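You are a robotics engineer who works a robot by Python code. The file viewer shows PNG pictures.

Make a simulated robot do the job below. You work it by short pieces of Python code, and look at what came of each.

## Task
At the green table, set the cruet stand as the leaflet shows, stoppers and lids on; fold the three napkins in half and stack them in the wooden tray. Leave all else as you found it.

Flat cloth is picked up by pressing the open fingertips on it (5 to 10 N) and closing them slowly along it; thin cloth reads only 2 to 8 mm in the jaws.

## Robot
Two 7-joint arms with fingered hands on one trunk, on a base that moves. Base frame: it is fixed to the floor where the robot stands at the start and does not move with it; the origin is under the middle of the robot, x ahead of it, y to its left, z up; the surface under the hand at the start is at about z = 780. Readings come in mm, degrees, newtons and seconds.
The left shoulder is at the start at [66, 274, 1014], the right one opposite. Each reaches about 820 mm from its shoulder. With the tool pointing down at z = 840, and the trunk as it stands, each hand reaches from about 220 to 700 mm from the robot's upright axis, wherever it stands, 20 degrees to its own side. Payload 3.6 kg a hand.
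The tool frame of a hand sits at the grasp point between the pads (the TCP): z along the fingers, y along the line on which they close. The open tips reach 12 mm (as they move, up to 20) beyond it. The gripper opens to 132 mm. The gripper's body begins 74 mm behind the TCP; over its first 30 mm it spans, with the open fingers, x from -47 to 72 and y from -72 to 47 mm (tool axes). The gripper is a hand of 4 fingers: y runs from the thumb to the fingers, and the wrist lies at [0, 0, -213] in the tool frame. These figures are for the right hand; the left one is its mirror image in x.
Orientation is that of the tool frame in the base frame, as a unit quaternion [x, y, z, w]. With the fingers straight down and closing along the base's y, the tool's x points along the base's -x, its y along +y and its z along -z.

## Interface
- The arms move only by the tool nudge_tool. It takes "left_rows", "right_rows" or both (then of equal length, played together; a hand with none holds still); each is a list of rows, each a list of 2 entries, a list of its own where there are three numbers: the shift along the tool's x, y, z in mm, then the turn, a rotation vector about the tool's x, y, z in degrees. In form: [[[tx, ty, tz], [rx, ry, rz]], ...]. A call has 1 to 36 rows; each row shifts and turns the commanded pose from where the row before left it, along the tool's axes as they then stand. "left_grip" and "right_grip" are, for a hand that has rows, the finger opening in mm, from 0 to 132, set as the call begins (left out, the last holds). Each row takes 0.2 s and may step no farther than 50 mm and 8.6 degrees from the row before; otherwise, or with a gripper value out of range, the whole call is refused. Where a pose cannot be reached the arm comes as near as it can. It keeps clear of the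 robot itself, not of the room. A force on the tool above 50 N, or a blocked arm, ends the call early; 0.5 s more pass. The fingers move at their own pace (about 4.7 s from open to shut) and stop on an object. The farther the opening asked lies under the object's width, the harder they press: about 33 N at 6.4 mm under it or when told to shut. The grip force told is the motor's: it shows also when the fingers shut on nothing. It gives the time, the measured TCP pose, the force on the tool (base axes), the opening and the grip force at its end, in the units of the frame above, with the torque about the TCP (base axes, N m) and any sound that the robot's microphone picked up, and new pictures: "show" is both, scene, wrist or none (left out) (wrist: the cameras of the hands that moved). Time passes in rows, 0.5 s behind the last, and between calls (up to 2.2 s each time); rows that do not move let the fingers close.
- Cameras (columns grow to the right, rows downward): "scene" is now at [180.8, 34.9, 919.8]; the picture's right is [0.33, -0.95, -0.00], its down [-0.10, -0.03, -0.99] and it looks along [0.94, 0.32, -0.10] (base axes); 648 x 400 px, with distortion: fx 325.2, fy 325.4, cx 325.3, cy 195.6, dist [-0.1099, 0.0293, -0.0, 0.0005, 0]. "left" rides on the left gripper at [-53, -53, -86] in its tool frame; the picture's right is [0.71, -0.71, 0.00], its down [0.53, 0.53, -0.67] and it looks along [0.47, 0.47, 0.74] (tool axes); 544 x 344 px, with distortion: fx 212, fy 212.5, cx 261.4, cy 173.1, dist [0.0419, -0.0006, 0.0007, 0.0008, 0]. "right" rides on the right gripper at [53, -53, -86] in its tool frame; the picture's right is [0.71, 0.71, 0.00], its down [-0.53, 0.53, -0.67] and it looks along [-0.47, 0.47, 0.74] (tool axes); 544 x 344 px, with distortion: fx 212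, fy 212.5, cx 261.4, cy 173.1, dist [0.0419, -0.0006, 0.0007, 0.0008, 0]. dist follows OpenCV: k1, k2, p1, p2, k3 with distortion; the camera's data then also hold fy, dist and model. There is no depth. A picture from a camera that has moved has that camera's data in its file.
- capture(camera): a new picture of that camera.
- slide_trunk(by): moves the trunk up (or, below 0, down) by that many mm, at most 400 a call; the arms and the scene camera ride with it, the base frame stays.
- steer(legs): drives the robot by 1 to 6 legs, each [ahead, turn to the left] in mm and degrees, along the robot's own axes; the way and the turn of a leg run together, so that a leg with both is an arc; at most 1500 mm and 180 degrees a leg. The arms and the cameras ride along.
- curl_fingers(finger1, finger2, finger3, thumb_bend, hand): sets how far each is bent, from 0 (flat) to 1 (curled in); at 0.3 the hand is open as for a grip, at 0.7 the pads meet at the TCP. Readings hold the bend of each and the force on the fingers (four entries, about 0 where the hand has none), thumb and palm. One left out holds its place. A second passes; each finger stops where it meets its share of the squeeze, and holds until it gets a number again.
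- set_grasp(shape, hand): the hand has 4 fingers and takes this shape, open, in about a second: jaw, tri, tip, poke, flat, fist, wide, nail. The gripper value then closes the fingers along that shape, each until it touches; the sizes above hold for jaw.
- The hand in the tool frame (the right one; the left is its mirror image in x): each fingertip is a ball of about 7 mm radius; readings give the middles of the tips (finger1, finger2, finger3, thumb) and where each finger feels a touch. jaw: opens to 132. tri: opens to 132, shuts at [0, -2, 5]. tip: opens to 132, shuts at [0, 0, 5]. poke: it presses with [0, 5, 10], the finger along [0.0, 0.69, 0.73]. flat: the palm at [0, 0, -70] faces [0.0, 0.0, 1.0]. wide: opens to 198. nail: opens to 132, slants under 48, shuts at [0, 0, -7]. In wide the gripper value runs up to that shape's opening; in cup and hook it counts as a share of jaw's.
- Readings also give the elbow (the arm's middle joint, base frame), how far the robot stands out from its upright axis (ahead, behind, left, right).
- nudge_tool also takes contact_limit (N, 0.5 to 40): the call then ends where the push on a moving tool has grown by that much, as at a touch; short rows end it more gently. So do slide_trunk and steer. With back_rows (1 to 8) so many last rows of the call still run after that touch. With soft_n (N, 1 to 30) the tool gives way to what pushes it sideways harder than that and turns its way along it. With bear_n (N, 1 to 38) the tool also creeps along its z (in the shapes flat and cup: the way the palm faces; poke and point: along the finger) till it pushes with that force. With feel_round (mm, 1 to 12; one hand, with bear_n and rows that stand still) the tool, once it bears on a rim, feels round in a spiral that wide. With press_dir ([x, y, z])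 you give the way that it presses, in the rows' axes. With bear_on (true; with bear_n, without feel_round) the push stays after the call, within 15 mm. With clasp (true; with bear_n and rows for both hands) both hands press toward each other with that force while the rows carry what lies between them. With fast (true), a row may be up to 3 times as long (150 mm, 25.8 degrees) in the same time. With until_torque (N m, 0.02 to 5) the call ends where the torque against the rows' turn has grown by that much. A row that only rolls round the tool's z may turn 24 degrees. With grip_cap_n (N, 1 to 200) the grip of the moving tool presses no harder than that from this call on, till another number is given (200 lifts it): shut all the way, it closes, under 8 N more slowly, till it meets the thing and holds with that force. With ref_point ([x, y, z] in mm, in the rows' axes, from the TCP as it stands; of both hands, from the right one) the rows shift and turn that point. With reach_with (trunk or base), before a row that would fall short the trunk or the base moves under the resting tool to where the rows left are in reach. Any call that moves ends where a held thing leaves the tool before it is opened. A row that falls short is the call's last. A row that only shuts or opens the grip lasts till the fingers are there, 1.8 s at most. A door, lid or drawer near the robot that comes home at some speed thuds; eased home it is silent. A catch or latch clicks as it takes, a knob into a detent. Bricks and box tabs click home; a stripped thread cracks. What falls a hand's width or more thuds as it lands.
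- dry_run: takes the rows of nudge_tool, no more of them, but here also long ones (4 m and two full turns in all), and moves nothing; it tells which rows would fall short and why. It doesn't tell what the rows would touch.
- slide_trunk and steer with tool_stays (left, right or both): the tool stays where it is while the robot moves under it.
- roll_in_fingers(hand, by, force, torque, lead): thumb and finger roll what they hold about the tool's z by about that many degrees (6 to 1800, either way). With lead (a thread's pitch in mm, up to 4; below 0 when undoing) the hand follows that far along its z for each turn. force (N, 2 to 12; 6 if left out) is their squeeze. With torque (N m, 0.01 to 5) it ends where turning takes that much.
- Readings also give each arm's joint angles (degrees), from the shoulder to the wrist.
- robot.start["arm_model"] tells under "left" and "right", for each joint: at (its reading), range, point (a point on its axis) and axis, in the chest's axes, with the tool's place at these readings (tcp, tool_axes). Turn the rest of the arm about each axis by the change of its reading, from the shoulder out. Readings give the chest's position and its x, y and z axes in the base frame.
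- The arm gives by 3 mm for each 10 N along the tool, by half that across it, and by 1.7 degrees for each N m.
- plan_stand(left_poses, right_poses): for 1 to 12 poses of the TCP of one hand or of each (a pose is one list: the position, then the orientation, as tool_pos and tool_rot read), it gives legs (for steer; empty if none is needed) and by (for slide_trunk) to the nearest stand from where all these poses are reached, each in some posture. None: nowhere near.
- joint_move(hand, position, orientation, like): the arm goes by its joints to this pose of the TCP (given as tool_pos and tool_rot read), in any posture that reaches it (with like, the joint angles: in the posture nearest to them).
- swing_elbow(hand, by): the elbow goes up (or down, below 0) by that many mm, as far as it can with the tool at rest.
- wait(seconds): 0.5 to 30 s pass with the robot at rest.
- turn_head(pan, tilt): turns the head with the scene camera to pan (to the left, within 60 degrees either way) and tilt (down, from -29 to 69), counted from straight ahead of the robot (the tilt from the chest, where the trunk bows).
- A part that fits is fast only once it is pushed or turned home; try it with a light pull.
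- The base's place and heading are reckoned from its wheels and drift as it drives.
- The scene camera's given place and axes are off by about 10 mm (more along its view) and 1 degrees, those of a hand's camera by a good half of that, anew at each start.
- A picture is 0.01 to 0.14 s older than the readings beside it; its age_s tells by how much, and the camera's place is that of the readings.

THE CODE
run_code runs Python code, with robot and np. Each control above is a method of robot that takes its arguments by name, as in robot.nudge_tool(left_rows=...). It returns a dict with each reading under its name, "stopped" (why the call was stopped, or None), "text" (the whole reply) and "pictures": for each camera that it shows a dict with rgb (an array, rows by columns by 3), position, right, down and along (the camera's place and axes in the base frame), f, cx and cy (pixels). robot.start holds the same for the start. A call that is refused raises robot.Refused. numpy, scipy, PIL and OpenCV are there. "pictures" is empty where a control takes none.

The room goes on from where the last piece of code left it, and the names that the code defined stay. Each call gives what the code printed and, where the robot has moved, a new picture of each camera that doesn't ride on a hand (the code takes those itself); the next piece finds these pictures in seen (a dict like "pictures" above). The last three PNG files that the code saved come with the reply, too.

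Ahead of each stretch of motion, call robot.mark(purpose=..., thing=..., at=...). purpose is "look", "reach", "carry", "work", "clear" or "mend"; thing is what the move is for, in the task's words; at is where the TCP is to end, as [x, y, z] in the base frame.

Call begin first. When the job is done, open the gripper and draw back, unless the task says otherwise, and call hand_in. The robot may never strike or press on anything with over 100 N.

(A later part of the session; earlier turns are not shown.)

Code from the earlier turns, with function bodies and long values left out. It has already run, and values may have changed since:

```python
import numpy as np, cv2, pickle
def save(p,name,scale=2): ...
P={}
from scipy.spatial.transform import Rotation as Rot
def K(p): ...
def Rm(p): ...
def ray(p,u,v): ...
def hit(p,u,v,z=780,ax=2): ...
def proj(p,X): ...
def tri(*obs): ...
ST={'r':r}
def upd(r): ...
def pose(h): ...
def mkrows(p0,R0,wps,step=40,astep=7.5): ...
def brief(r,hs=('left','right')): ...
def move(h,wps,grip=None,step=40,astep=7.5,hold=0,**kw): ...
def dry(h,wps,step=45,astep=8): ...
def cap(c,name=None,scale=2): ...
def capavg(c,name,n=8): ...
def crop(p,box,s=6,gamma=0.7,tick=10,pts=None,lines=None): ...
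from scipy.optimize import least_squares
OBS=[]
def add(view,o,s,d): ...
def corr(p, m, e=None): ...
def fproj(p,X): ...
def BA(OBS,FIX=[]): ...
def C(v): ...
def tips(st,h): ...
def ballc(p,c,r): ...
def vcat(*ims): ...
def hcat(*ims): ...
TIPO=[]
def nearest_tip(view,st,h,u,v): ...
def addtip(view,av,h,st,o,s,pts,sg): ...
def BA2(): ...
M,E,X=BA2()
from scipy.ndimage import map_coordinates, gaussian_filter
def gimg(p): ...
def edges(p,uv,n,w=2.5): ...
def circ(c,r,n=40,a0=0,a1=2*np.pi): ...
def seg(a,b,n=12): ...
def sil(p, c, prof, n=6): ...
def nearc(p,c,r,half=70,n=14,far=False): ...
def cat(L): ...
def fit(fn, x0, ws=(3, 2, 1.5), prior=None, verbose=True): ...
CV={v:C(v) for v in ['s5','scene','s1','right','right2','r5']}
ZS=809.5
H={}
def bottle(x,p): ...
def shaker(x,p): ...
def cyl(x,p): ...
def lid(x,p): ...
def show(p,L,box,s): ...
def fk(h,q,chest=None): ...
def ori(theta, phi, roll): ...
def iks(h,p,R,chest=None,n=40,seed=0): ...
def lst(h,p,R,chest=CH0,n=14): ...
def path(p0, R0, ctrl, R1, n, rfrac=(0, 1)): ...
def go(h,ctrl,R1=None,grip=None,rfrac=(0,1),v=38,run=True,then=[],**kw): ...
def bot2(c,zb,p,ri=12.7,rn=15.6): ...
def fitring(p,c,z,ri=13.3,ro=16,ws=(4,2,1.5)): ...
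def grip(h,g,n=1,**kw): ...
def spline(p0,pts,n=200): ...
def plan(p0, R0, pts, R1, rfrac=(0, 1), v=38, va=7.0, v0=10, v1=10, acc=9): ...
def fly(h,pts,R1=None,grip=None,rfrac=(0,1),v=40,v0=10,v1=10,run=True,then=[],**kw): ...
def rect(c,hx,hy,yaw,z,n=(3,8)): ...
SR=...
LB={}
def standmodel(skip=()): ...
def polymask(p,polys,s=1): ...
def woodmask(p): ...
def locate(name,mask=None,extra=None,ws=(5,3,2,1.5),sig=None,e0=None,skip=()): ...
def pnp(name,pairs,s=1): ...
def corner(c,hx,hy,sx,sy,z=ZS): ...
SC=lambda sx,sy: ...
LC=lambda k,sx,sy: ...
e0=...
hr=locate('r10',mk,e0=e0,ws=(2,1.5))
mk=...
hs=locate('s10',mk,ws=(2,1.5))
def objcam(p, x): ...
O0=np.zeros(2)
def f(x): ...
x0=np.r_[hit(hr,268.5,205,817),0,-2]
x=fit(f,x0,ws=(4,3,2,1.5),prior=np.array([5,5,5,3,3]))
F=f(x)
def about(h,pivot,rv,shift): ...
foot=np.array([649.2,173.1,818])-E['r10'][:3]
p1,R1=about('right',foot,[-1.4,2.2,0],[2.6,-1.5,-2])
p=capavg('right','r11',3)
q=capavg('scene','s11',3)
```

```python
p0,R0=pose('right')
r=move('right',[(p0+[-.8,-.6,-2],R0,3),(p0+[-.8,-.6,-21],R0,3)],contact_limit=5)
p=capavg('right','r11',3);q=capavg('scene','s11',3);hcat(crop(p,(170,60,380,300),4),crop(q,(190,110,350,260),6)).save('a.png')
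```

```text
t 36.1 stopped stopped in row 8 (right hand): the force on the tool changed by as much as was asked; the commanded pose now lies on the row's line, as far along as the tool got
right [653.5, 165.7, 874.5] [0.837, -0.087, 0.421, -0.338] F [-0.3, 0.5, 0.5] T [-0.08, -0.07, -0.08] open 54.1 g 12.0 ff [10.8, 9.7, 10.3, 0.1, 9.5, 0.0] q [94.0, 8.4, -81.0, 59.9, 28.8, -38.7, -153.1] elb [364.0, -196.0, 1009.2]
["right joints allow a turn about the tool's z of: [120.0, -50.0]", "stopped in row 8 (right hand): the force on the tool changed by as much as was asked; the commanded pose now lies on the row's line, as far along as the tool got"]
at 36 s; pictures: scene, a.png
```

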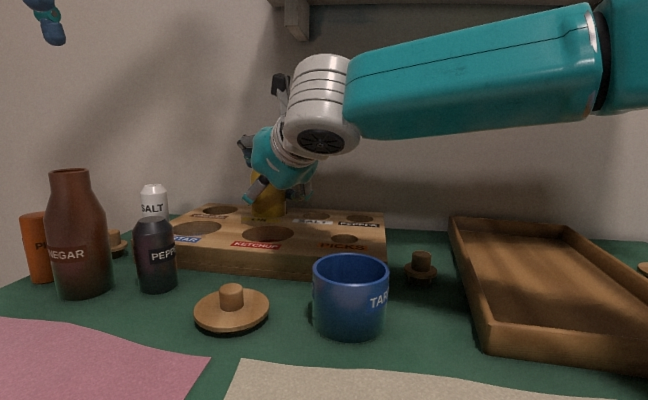

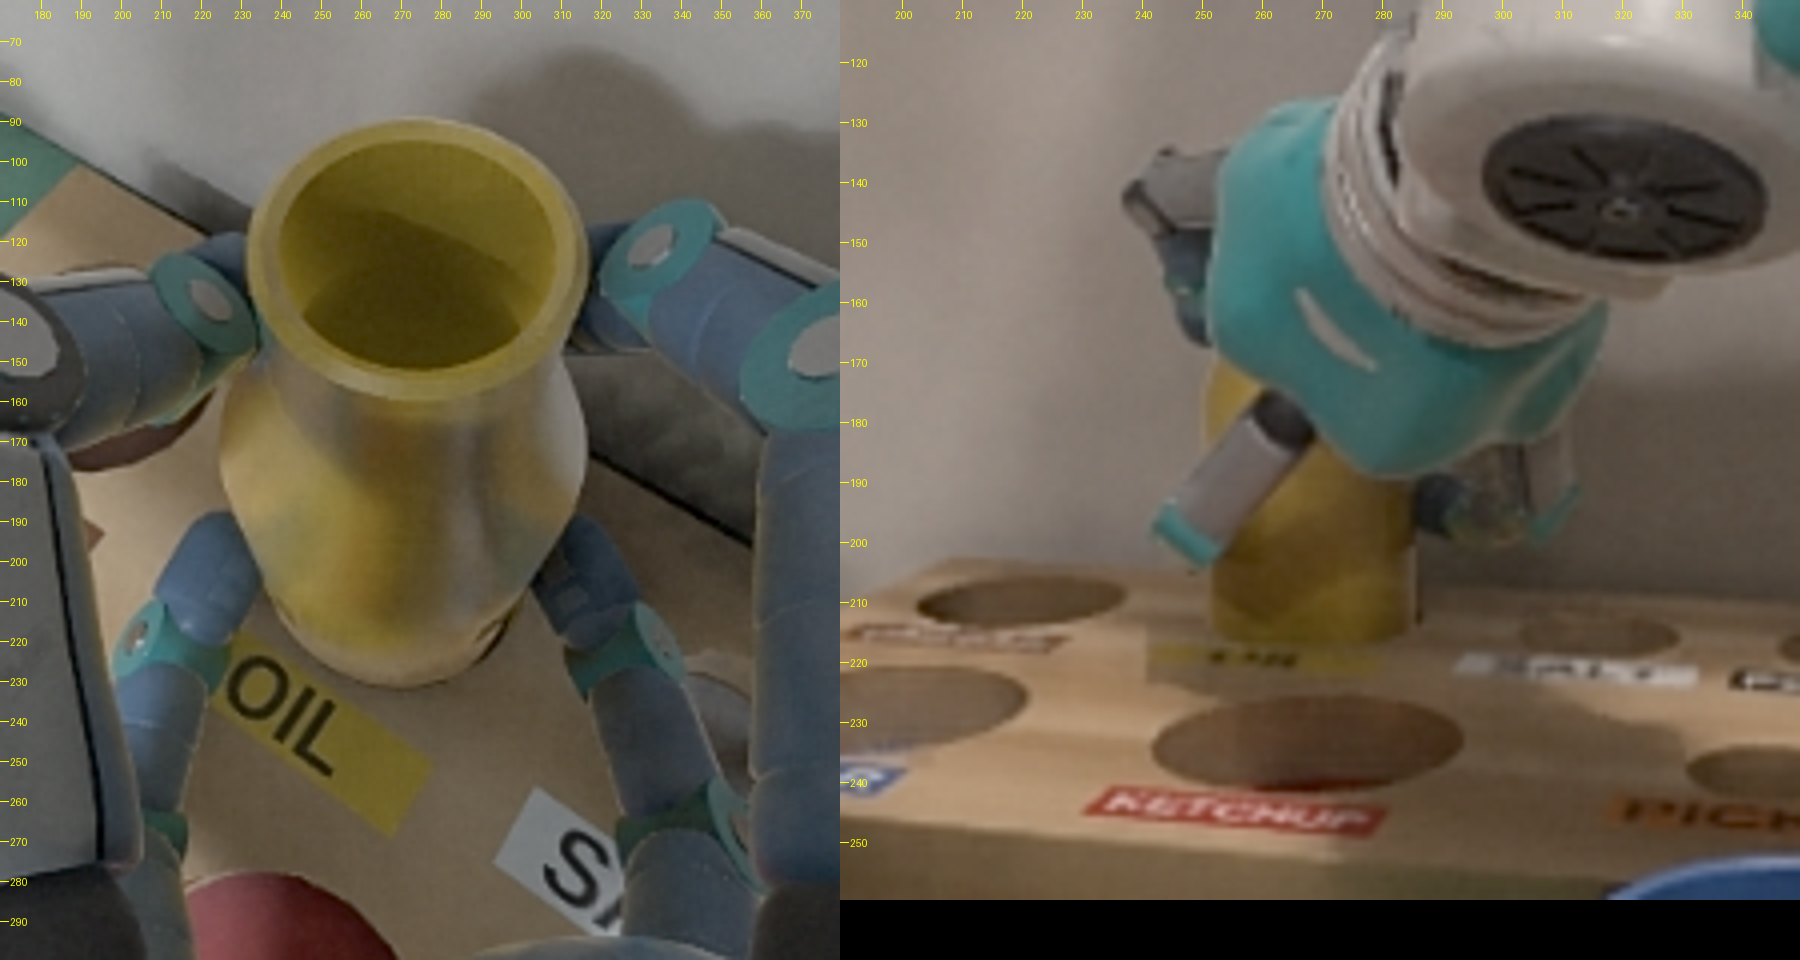

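```python
robot.mark(purpose="clear",thing="oil bottle",at=[425,-349,935])
r=grip('right',90,n=4)
p0,R0=pose('right');Rk=ori(22,0,-45)
pts=[p0-R0.apply([0,0,45]),p0-R0.apply([0,0,95])+[0,0,5],[500,-100,935],[425,-349,935]]
W=fly('right',pts,Rk,rfrac=(.17,1),run=False)
if r['right_opening']>80:
    fly('right',pts,Rk,rfrac=(.17,1),v=45)
q=capavg('scene','s12',5);save(q,'a.png',3)
```

```text
t 38.1 stopped None
right [653.6, 165.6, 874.5] [0.837, -0.087, 0.421, -0.337] F [0.0, 0.4, -0.2] T [-0.02, -0.06, -0.04] open 89.8 g 0.0 ff [0.0, 0.1, 0.0, 0.0, 0.1, 0.0] q [94.0, 8.4, -80.9, 59.9, 28.9, -38.6, -153.1] elb [364.0, -196.0, 1009.2]
["right joints allow a turn about the tool's z of: [120.0, -50.0]"]
[[51.5, -0.1, 4.9], [-0.5, 52.0, 5.1], [-51.9, 0.0, 6.1], [0.0, -50.9, 5.2]] [0.43, 0.43, 0.43, 0.43]
23 every row is in reach
right fingertips at the last pose, as now bent (base frame): [[394.0, -385.0, 915.0], [393.0, -312.0, 915.0], [461.0, -312.0, 942.0], [460.0, -385.0, 942.0]]
t 43.2 stopped None
right [424.9, -348.8, 933.2] [-0.375, 0.907, -0.07, 0.177] F [0.3, 0.7, -0.3] T [-0.1, 0.02, -0.04] open 89.8 g 0.1 ff [0.0, 0.0, 0.0, 0.0, 0.0, 0.0] q [56.2, 88.4, -27.2, 128.6, 88.4, -90.1, -79.6] elb [170.0, -570.0, 1061.3]
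["right joints allow a turn about the tool's z of: [250.0, -90.0]"]
at 43 s; pictures: scene, a.png
```

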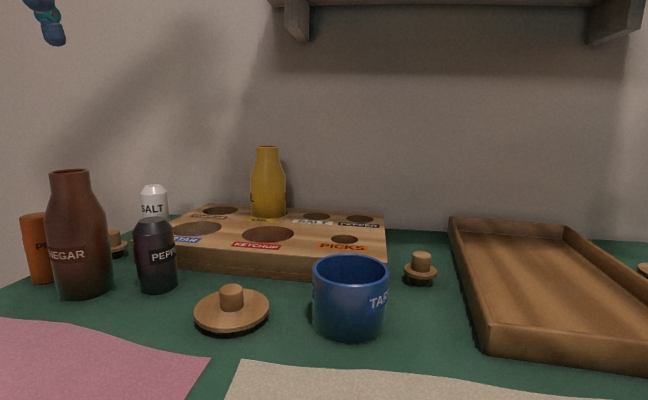

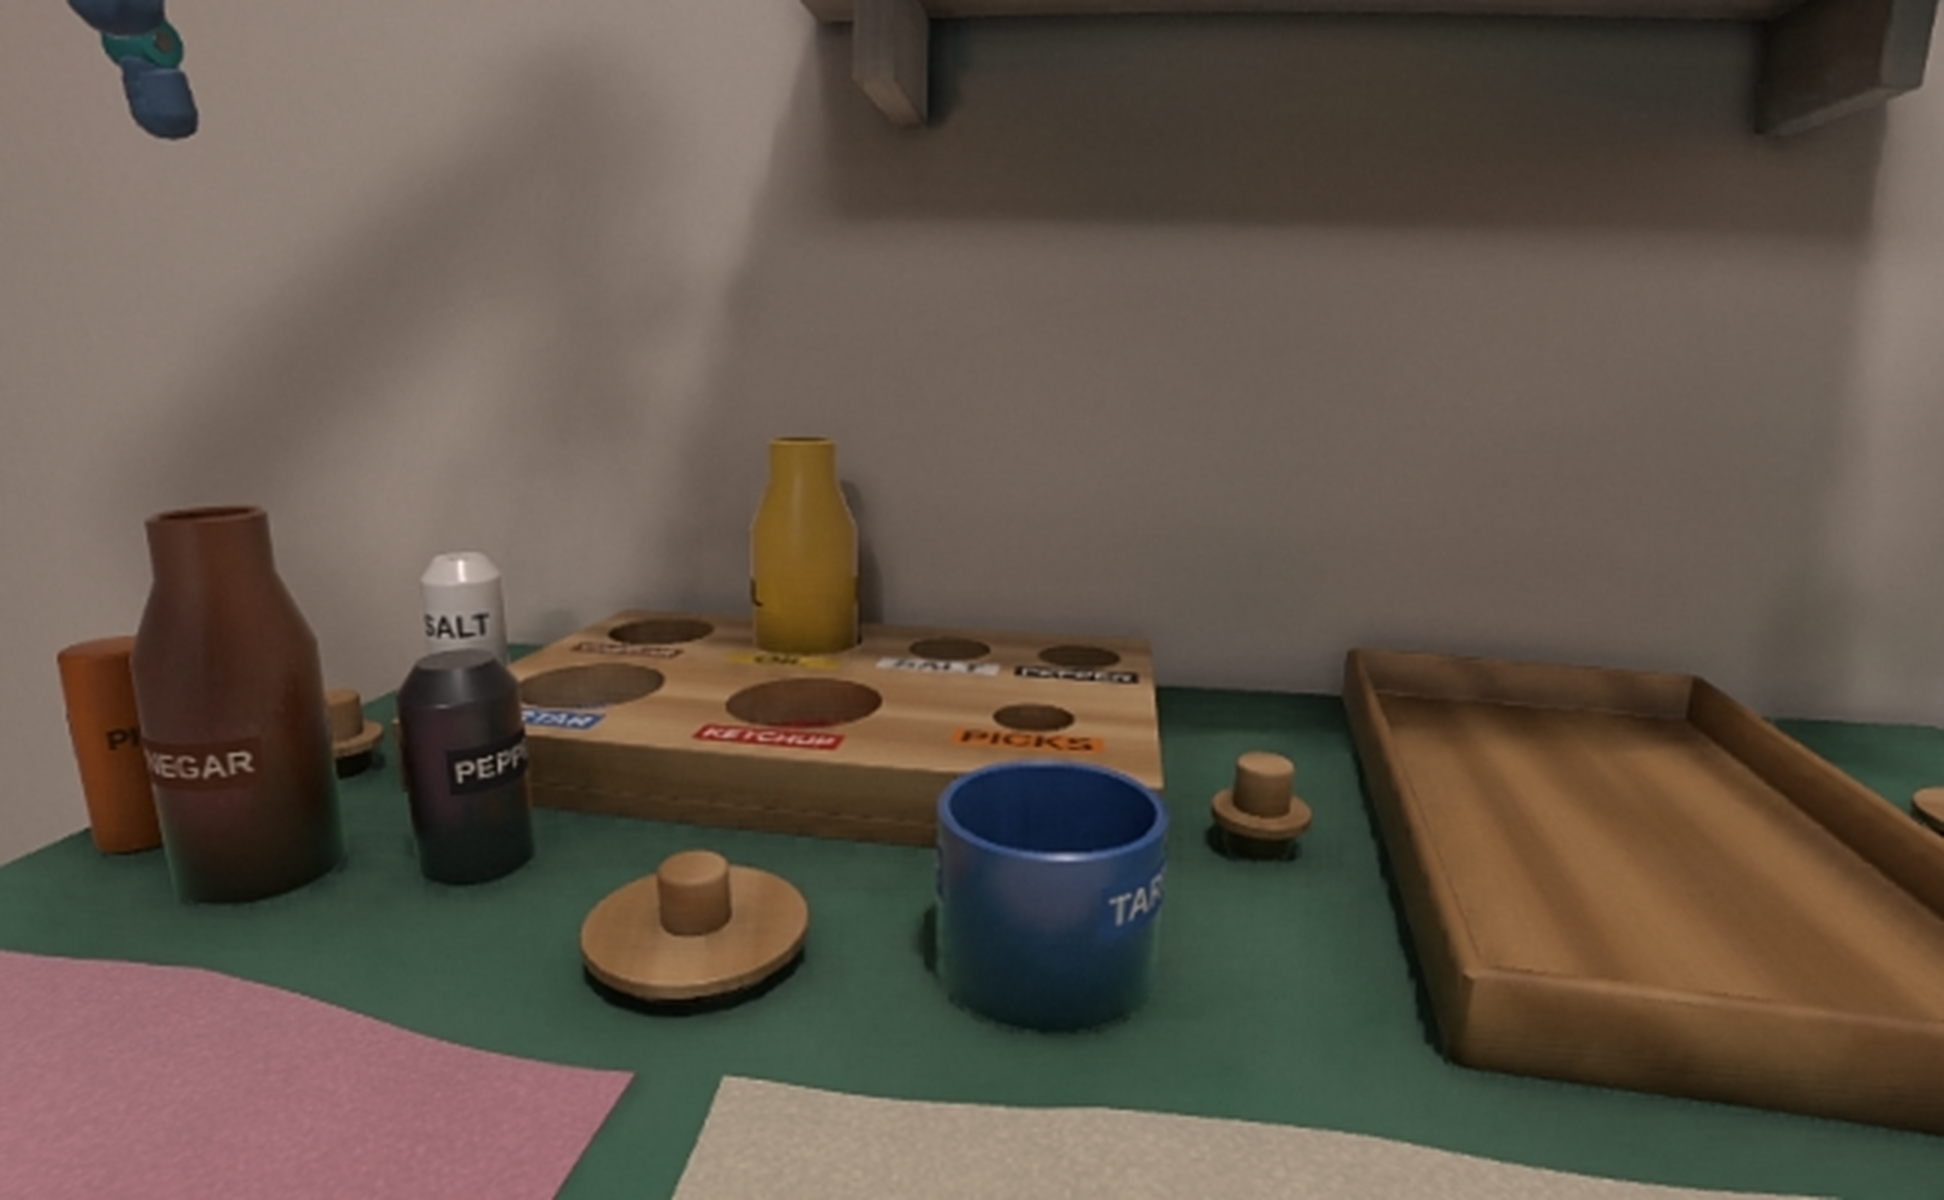

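```python
Rv=ori(18,-25,-135)
vin=np.array([437,296.5,891.])-Rv.apply([0,0,5])
pre=vin-Rv.apply([0,0,55])
W=fly('left',[pre-Rv.apply([0,0,35])+[-8,0,0],pre],Rv,run=False)
print(iks('left',np.array([651,252,925.]),Rv,None,6))
```

```text
16 every row is in reach
left fingertips at the last pose, as now bent (base frame): [[399.0, 371.0, 929.0], [355.0, 278.0, 929.0], [444.0, 236.0, 961.0], [487.0, 329.0, 961.0]]
[array([ 110.85,   52.74, -103.36,   65.45,  -63.56,   64.91,   49.94])]
at 43 s; pictures: scene
```

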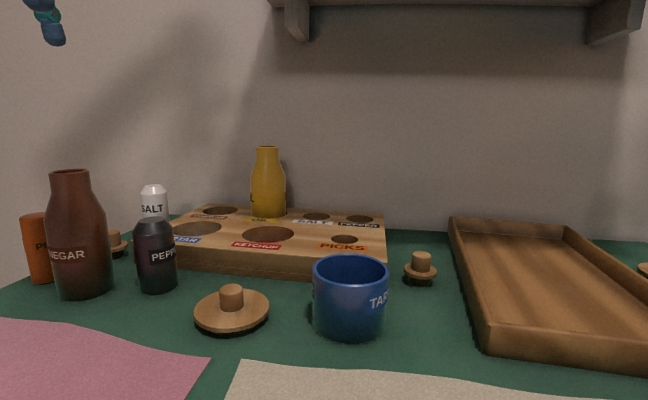

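```python
robot.mark(purpose="reach",thing="vinegar bottle",at=list(vin))
fly('left',[pre-Rv.apply([0,0,35])+[-8,0,0],pre],Rv,grip=66)
p=capavg('left','l13',8);save(p,'a.png',3)
q=capavg('scene','s13',5)
hs=locate('s13',polymask(q,[[(740,400),(865,400),(865,660),(740,660)],[(390,540),(525,540),(540,890),(390,890)],[(930,750),(1175,750),(1175,1030),(930,1030)]],3),ws=(2,1.5))
crop(hs,(0,20,220,310),4,lines=[ballc(hs,c,7) for c in tips(ST['r'],'left')]).save('b.png')
```

```text
t 47.5 stopped None
left [419.9, 304.3, 949.5] [0.809, -0.567, 0.156, -0.028] F [0.5, -0.5, -0.6] T [0.06, 0.05, 0.02] open 65.0 g 0.0 ff [0.0, 0.1, 0.0, 0.0, 0.0, 0.0] q [80.9, 90.7, -52.4, 126.0, -79.1, 81.7, 77.4] elb [181.9, 556.9, 1106.9]
["left joints allow a turn about the tool's z of: [250.0, -90.0]"]
fit [ 0.23  0.02 -1.13 -0.02 -0.12 -0.02] n 422 med 0.16
at 48 s; pictures: scene, a.png, b.png
```

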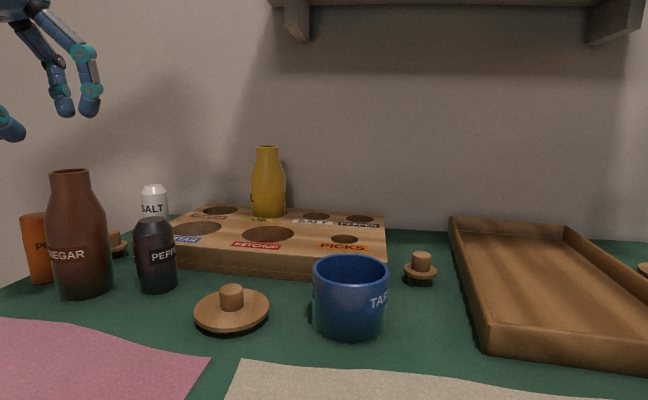

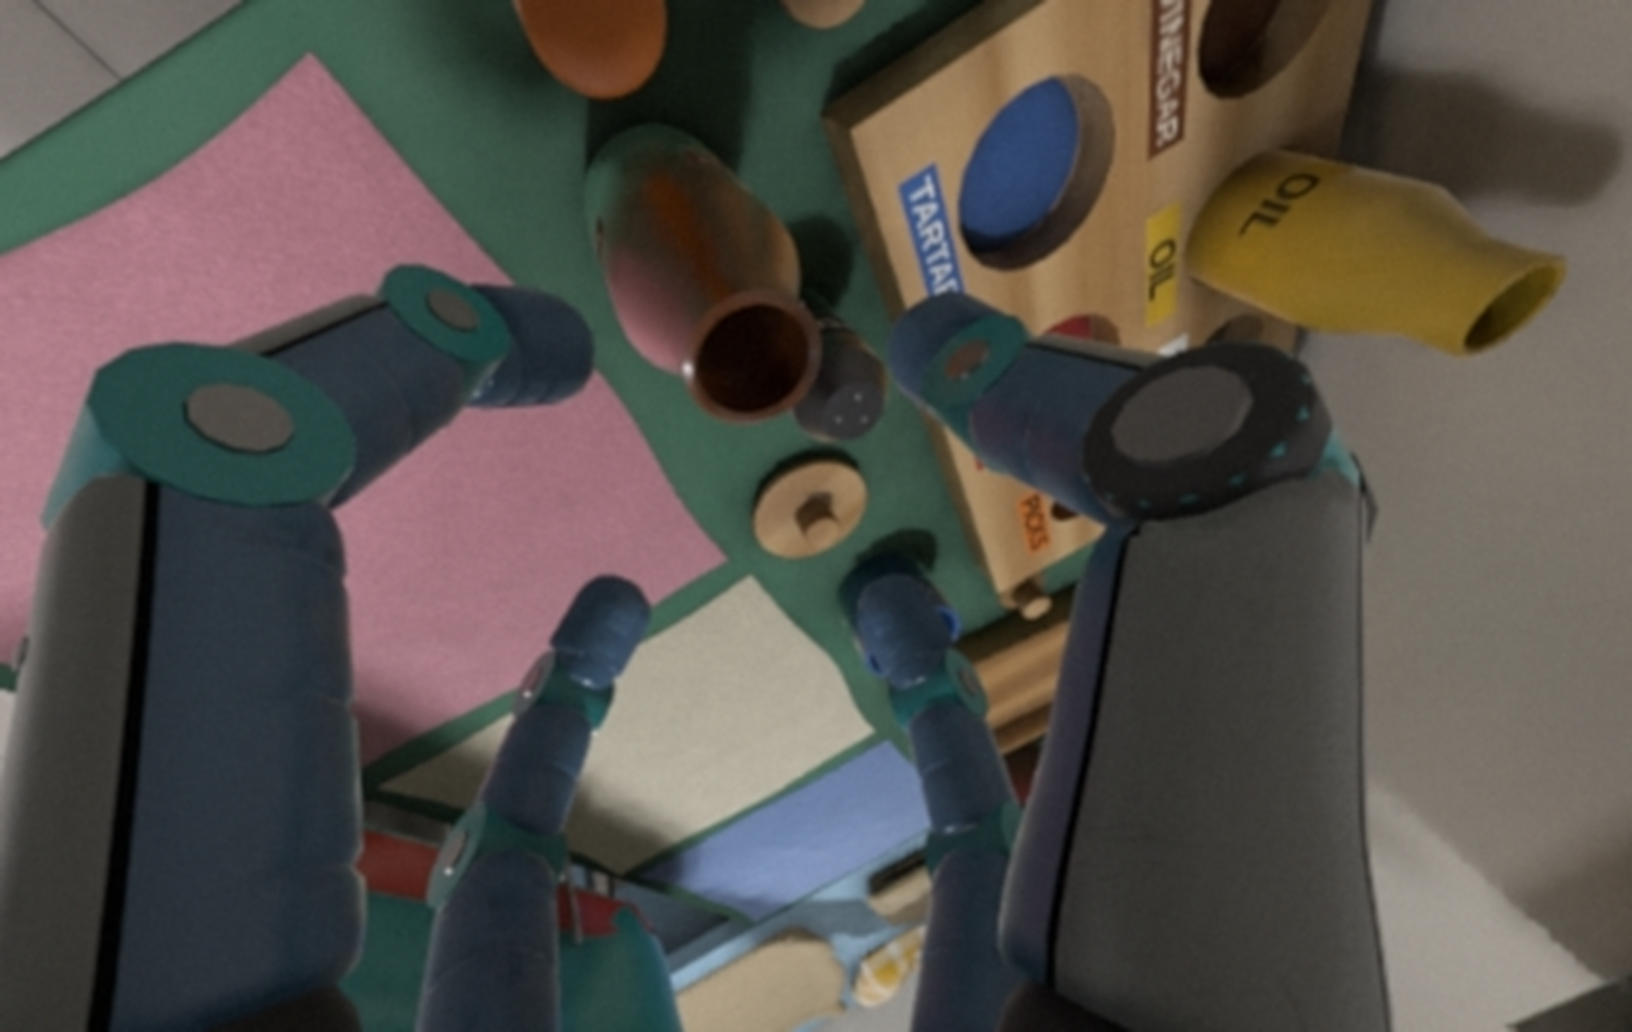

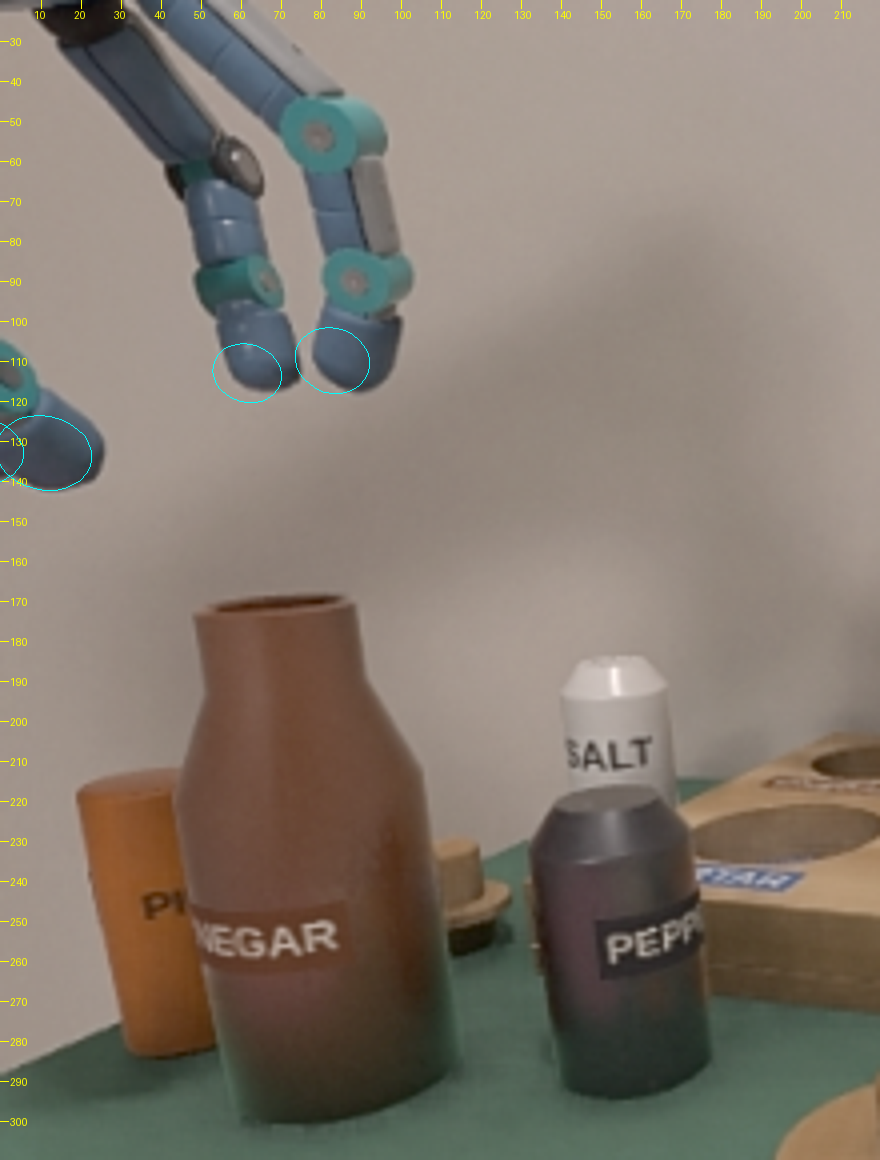

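```python
e0=pnp('l13',[(X['pFL'],(310,52)),(X['pFR'],(728,560)),(X['wFL'],(751,575)),(X['wFR'],(874,733)),(X['bFL'],(890,739)),(SC(-1,1),(851,125)),(SC(-1,-1),(1001,598)),([425.8,132.9,807.3],(821,526)),([521.4,-36,812.4],(1036,604)),(LC('T',1,1),(936,163)),(LC('T',-1,1),(899,186)),(LC('V',-1,-1),(1148,160)),(LC('O',-1,-1),(1145,328))],3)
hl=corr(P['l13'],M['left'],e0);gimg(hl);E['l13']=e0
print('mouth',tri((hl,752/3-.33,361/3-.33),(hs,68.8,171.2)),'pep',tri((hl,843/3-.33,402/3-.33),(hs,154.5,219.5)))
print('oil mouth',tri((hl,1513/3-.33,310/3-.33),(hs,802/3-.33,440/3-.33)))
pt=corr(P['l13'],M['left'])
crop(pt,(100,50,420,260),5,lines=[ballc(pt,c,7) for c in tips(ST['r'],'left')]).save('a.png')
```

```text
pnp [ 3.16 -0.35  4.41 -0.23 -0.52 -0.21] [ 0.77 -0.07  0.04 -0.23 -0.2  -0.61  0.25 -0.47 -1.55  0.11 -0.76  1.93 -1.93 -2.38  1.18  3.54  0.26  2.4  -0.76 -1.33  0.08 -1.54  0.64 -0.51  1.   -0.36]
mouth (array([436.34, 295.53, 899.25]), [array([0.4, 0.1]), array([-0.3,  0.1])]) pep (array([460.18, 228.31, 848.58]), [array([2.8, 1.1]), array([-2.8,  2.2])])
oil mouth (array([651.38, 172.11, 910.34]), [array([-0.6, -0.3]), array([ 0.1, -0.3])])
at 48 s; pictures: a.png
```

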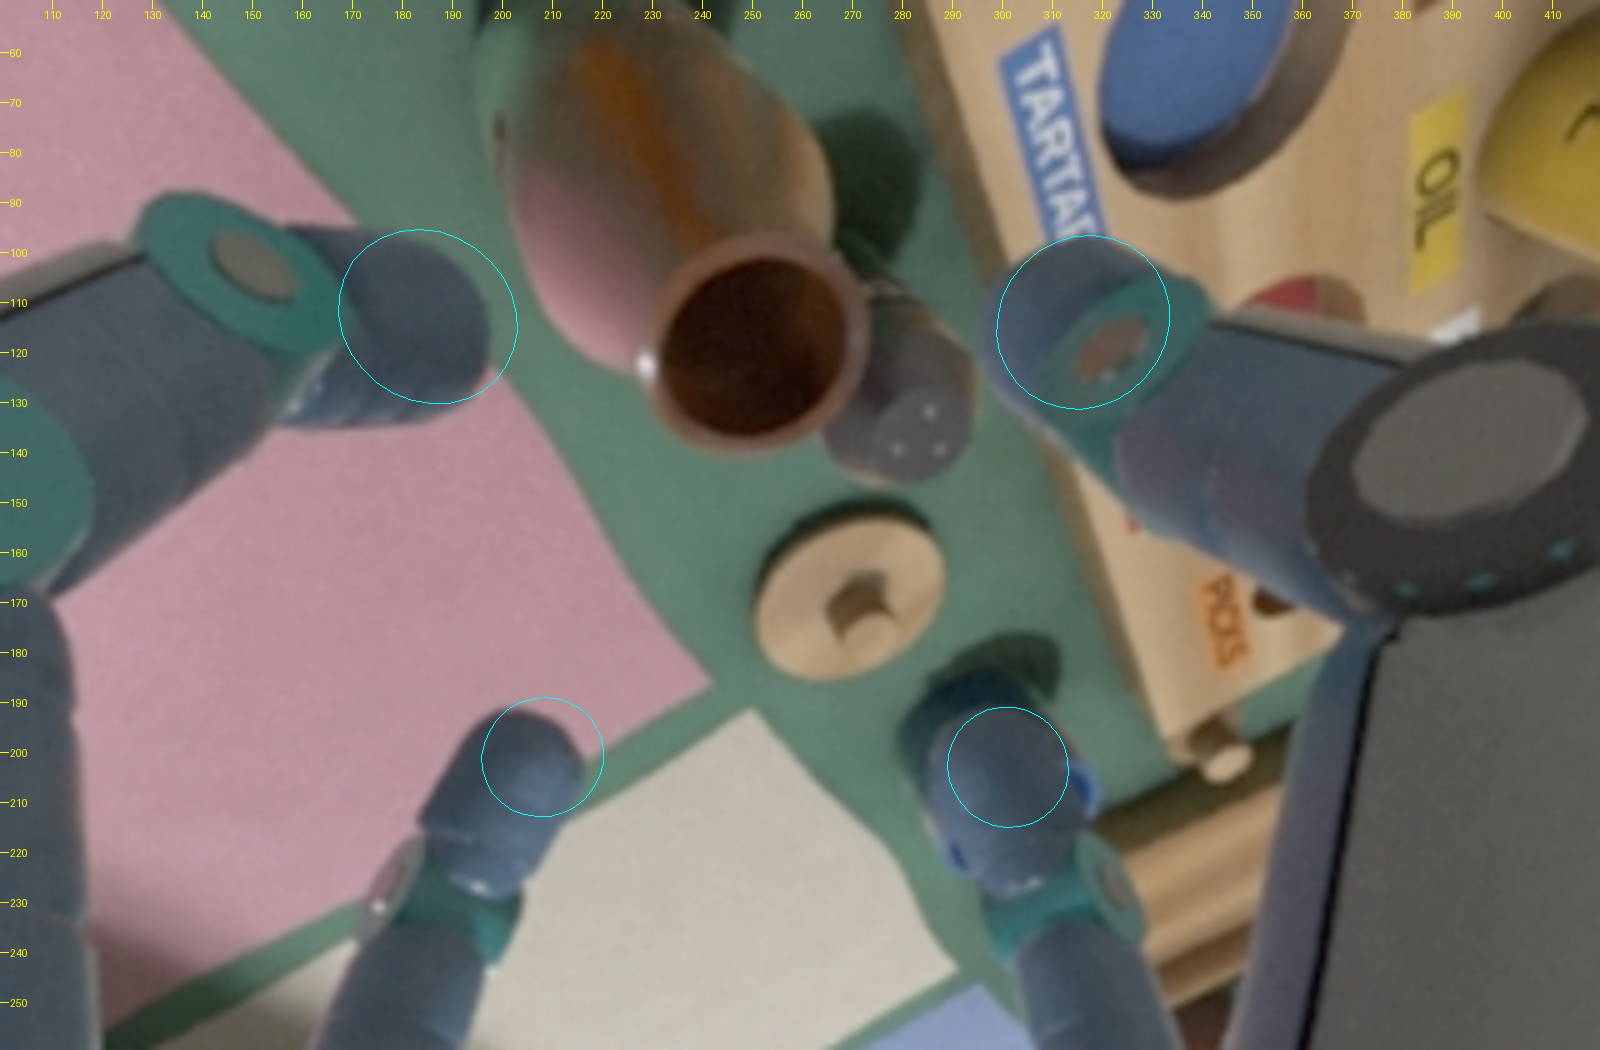

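```python
PAIRS={'l13':[(np.array(a,float),(np.array(b)+.5)/3-.5) for a,b in [(X['pFL'],(310,52)),(X['pFR'],(728,560)),(X['wFL'],(751,575)),(X['wFR'],(874,733)),(X['bFL'],(890,739)),(SC(-1,1),(851,125)),(SC(-1,-1),(1001,598)),([425.8,132.9,807.3],(821,526)),([521.4,-36,812.4],(1036,604)),(LC('T',1,1),(936,163)),(LC('T',-1,1),(899,186)),(LC('V',-1,-1),(1148,160)),(LC('O',-1,-1),(1145,328)),([436.3,295.5,900],(752,361))]]}
for v in('left','left2'):PAIRS[v]=[(X[k],np.array([u,w])) for vv,k,u,w in OBS if vv==v]
st13=P['l13']['state'];P['s13']['cam']='scene'
addtip('l13','l13','left',st13,(0,0),1,[(179,114),(314,114),(203.5,203),(298,203)],[2,2,1,1])
addtip('s13','l13','left',st13,(0,0),1,[(66.5,110),(88,109.5),(14.5,132.5)],[1.2,1.2,1.5])
def refit(h):
    views=[v for v in PAIRS if P[v]['cam']==h];TO=[t for t in TIPO if t[2]==h and t[1] in views]
    def f(x):
        m=x[:6];Ee=dict(zip(views,x[6:].reshape(-1,6)));r=[];Cc={v:corr(P[v],m,Ee[v]) for v in views}
        for v in views:
            for Xw,uv in PAIRS[v]:r+=list((fproj(Cc[v],Xw)[0]-uv)/.7)
            r+=list(Ee[v]/np.array([3,3,3,.3,.3,.3]))
        for v,av,hh,st,i,u,w,g in TO:
            T=tips(st,h)[i];o=P[av]['position'];Tt=o+Ee[av][:3]+Rot.from_rotvec(np.radians(Ee[av][3:])).apply(T-o)
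            r+=list((fproj(Cc[v] if v in Cc else C(v),Tt)[0]-[u,w])/g)
        r+=list(m/np.array([5,5,7,.5,.5,.5]));return np.array(r)
    s=least_squares(f,np.r_[M[h],np.zeros(6*len(views))],loss='soft_l1');M[h]=s.x[:6]
    for v,e in zip(views,s.x[6:].reshape(-1,6)):E[v]=e;print(v,e)
    print(M[h],s.cost,s.fun[-6-2*len(TO):-6])
refit('left')
def told(name,Xw):
    # a map point in the arm's own reckoning at that view
    e=E[name];o=corr(P[name],M[P[name]['cam']])['position']
    return o+Rot.from_rotvec(np.radians(e[3:])).inv().apply(np.array(Xw,float)-o-e[:3])
print(told('l13',[436.5,295.7,891]))
```

```text
l13 [ 2.84 -1.08  2.9  -0.11 -0.24 -0.13]
left [ 2.86  0.06  2.73  0.03 -0.    0.04]
left2 [ 2.57  0.64  0.1   0.07 -0.27 -0.05]
[ 6.02 -1.5   9.35  0.29  0.12 -0.01] 32.692445518489215 [ 0.25 -0.29 -0.56  0.24 -0.75  0.11 -0.38  1.03 -2.5   0.59 -2.19 -0.54  0.35 -0.78  2.07  0.04 -0.91  0.46  3.   -2.02  0.66 -0.31 -1.32 -0.2  -1.35 -2.78
  0.68 -2.34]
[433.26 297.05 887.94]
at 48 s; pictures: none, as the robot has not moved
```

```python
vin=told('l13',[436.5,295.7,891])-Rv.apply([0,0,5])
robot.mark(purpose="reach",thing="vinegar bottle",at=list(vin))
fly('left',[vin],Rv,v=22,v1=6)
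r=grip('left',0,n=4,grip_cap_n=12)
p=capavg('left','l14',4);q=capavg('scene','s14',4);hcat(crop(p,(100,30,420,300),3),crop(q,(0,40,220,310),3)).save('a.png')
```

```text
t 48.7 stopped None
left [431.4, 297.6, 892.3] [0.809, -0.567, 0.152, -0.025] F [0.6, -0.1, -0.7] T [0.01, 0.06, -0.01] open 65.0 g 0.0 ff [0.0, 0.1, 0.0, 0.0, 0.0, 0.1] q [74.8, 87.1, -56.0, 126.8, -87.4, 76.4, 79.5] elb [197.2, 555.8, 1084.1]
["left joints allow a turn about the tool's z of: [250.0, -90.0]"]
t 51.3 stopped None
left [431.3, 297.7, 892.7] [0.809, -0.567, 0.15, -0.025] F [0.1, 0.6, -0.8] T [0.04, 0.13, -0.03] open 25.3 g 12.0 ff [10.3, 11.5, 10.1, 0.0, 12.0, 0.1] q [74.9, 87.0, -56.0, 126.8, -87.3, 76.7, 79.4] elb [197.1, 555.0, 1083.9]
["left joints allow a turn about the tool's z of: [250.0, -90.0]"]
[[-20.4, 0.2, 5.1], [0.0, 22.2, 4.7], [19.3, -0.4, 4.6], [0.8, -18.1, 6.2]] [0.61, 0.61, 0.62, 0.64]
at 51 s; pictures: scene, a.png
```

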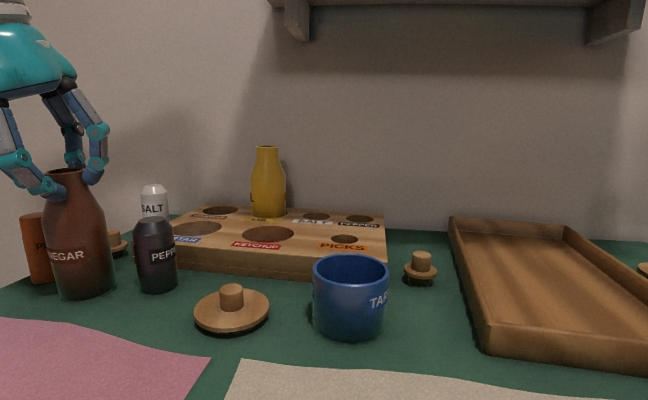

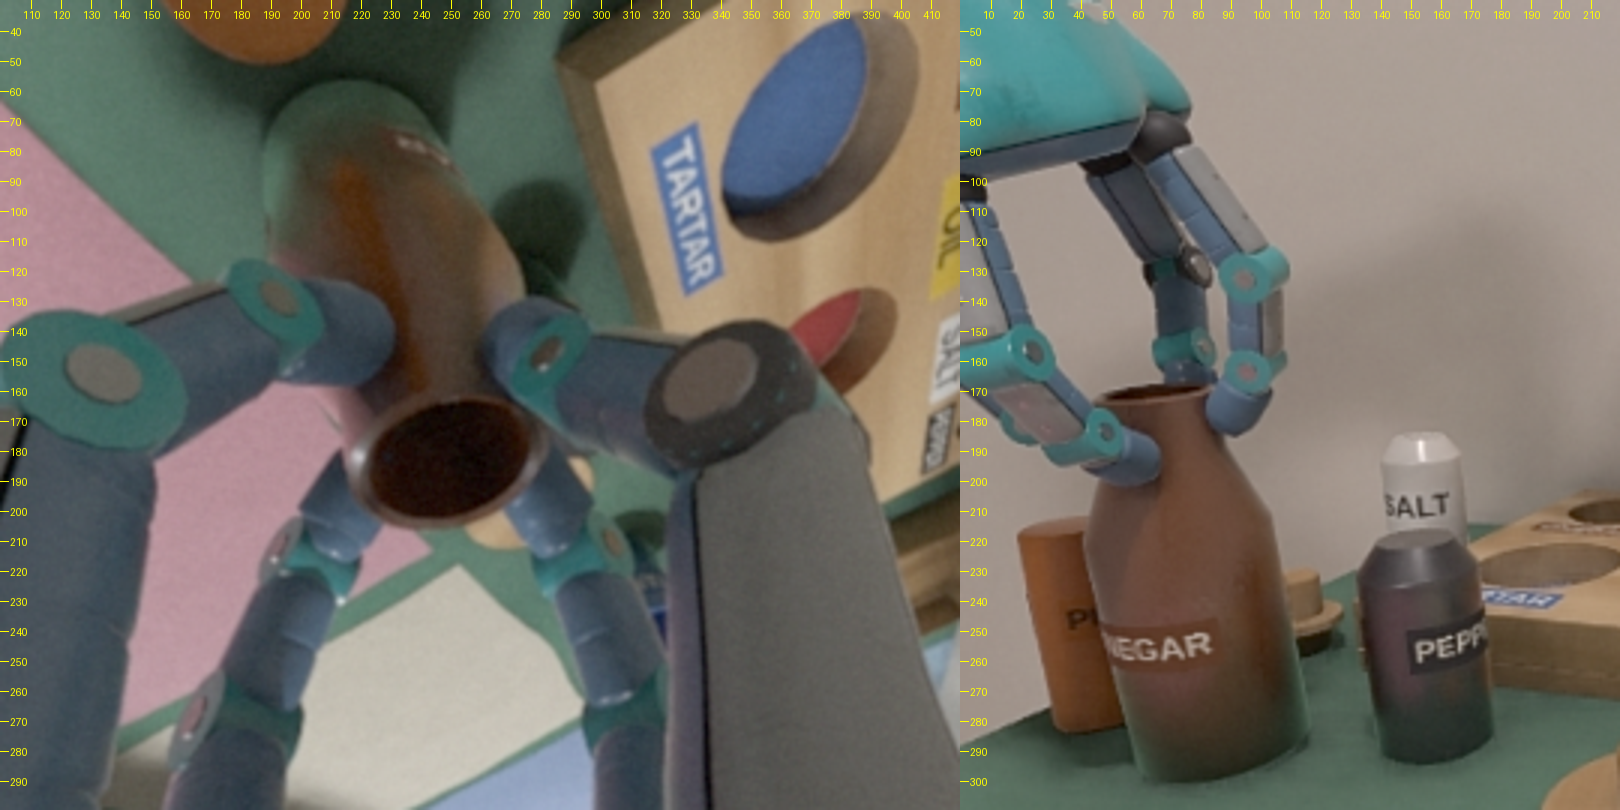

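```python
p0,R0=pose('left')
over=p0+[652.4-436.5-.5,251.6-295.7,41]
robot.mark(purpose="carry",thing="vinegar bottle",at=list(over-[0,0,31]))
fly('left',[p0+[3,0,33],p0+[70,-10,50],over],R0,v1=7)
p=capavg('left','l15',6);q=capavg('scene','s15',5);save(p,'a.png',3);crop(q,(100,40,400,280),5).save('b.png')
```

```text
t 53.8 stopped None
left [646.5, 253.5, 934.4] [0.809, -0.567, 0.151, -0.025] F [0.1, -0.3, -1.6] T [0.02, 0.01, 0.01] open 25.6 g 12.2 ff [9.4, 11.0, 10.4, 0.0, 12.2, 0.0] q [91.5, 51.3, -61.9, 66.2, -91.9, 85.4, 54.5] elb [340.1, 417.1, 1075.0]
["left joints allow a turn about the tool's z of: [220.0, -110.0]"]
at 54 s; pictures: scene, a.png, b.png
```

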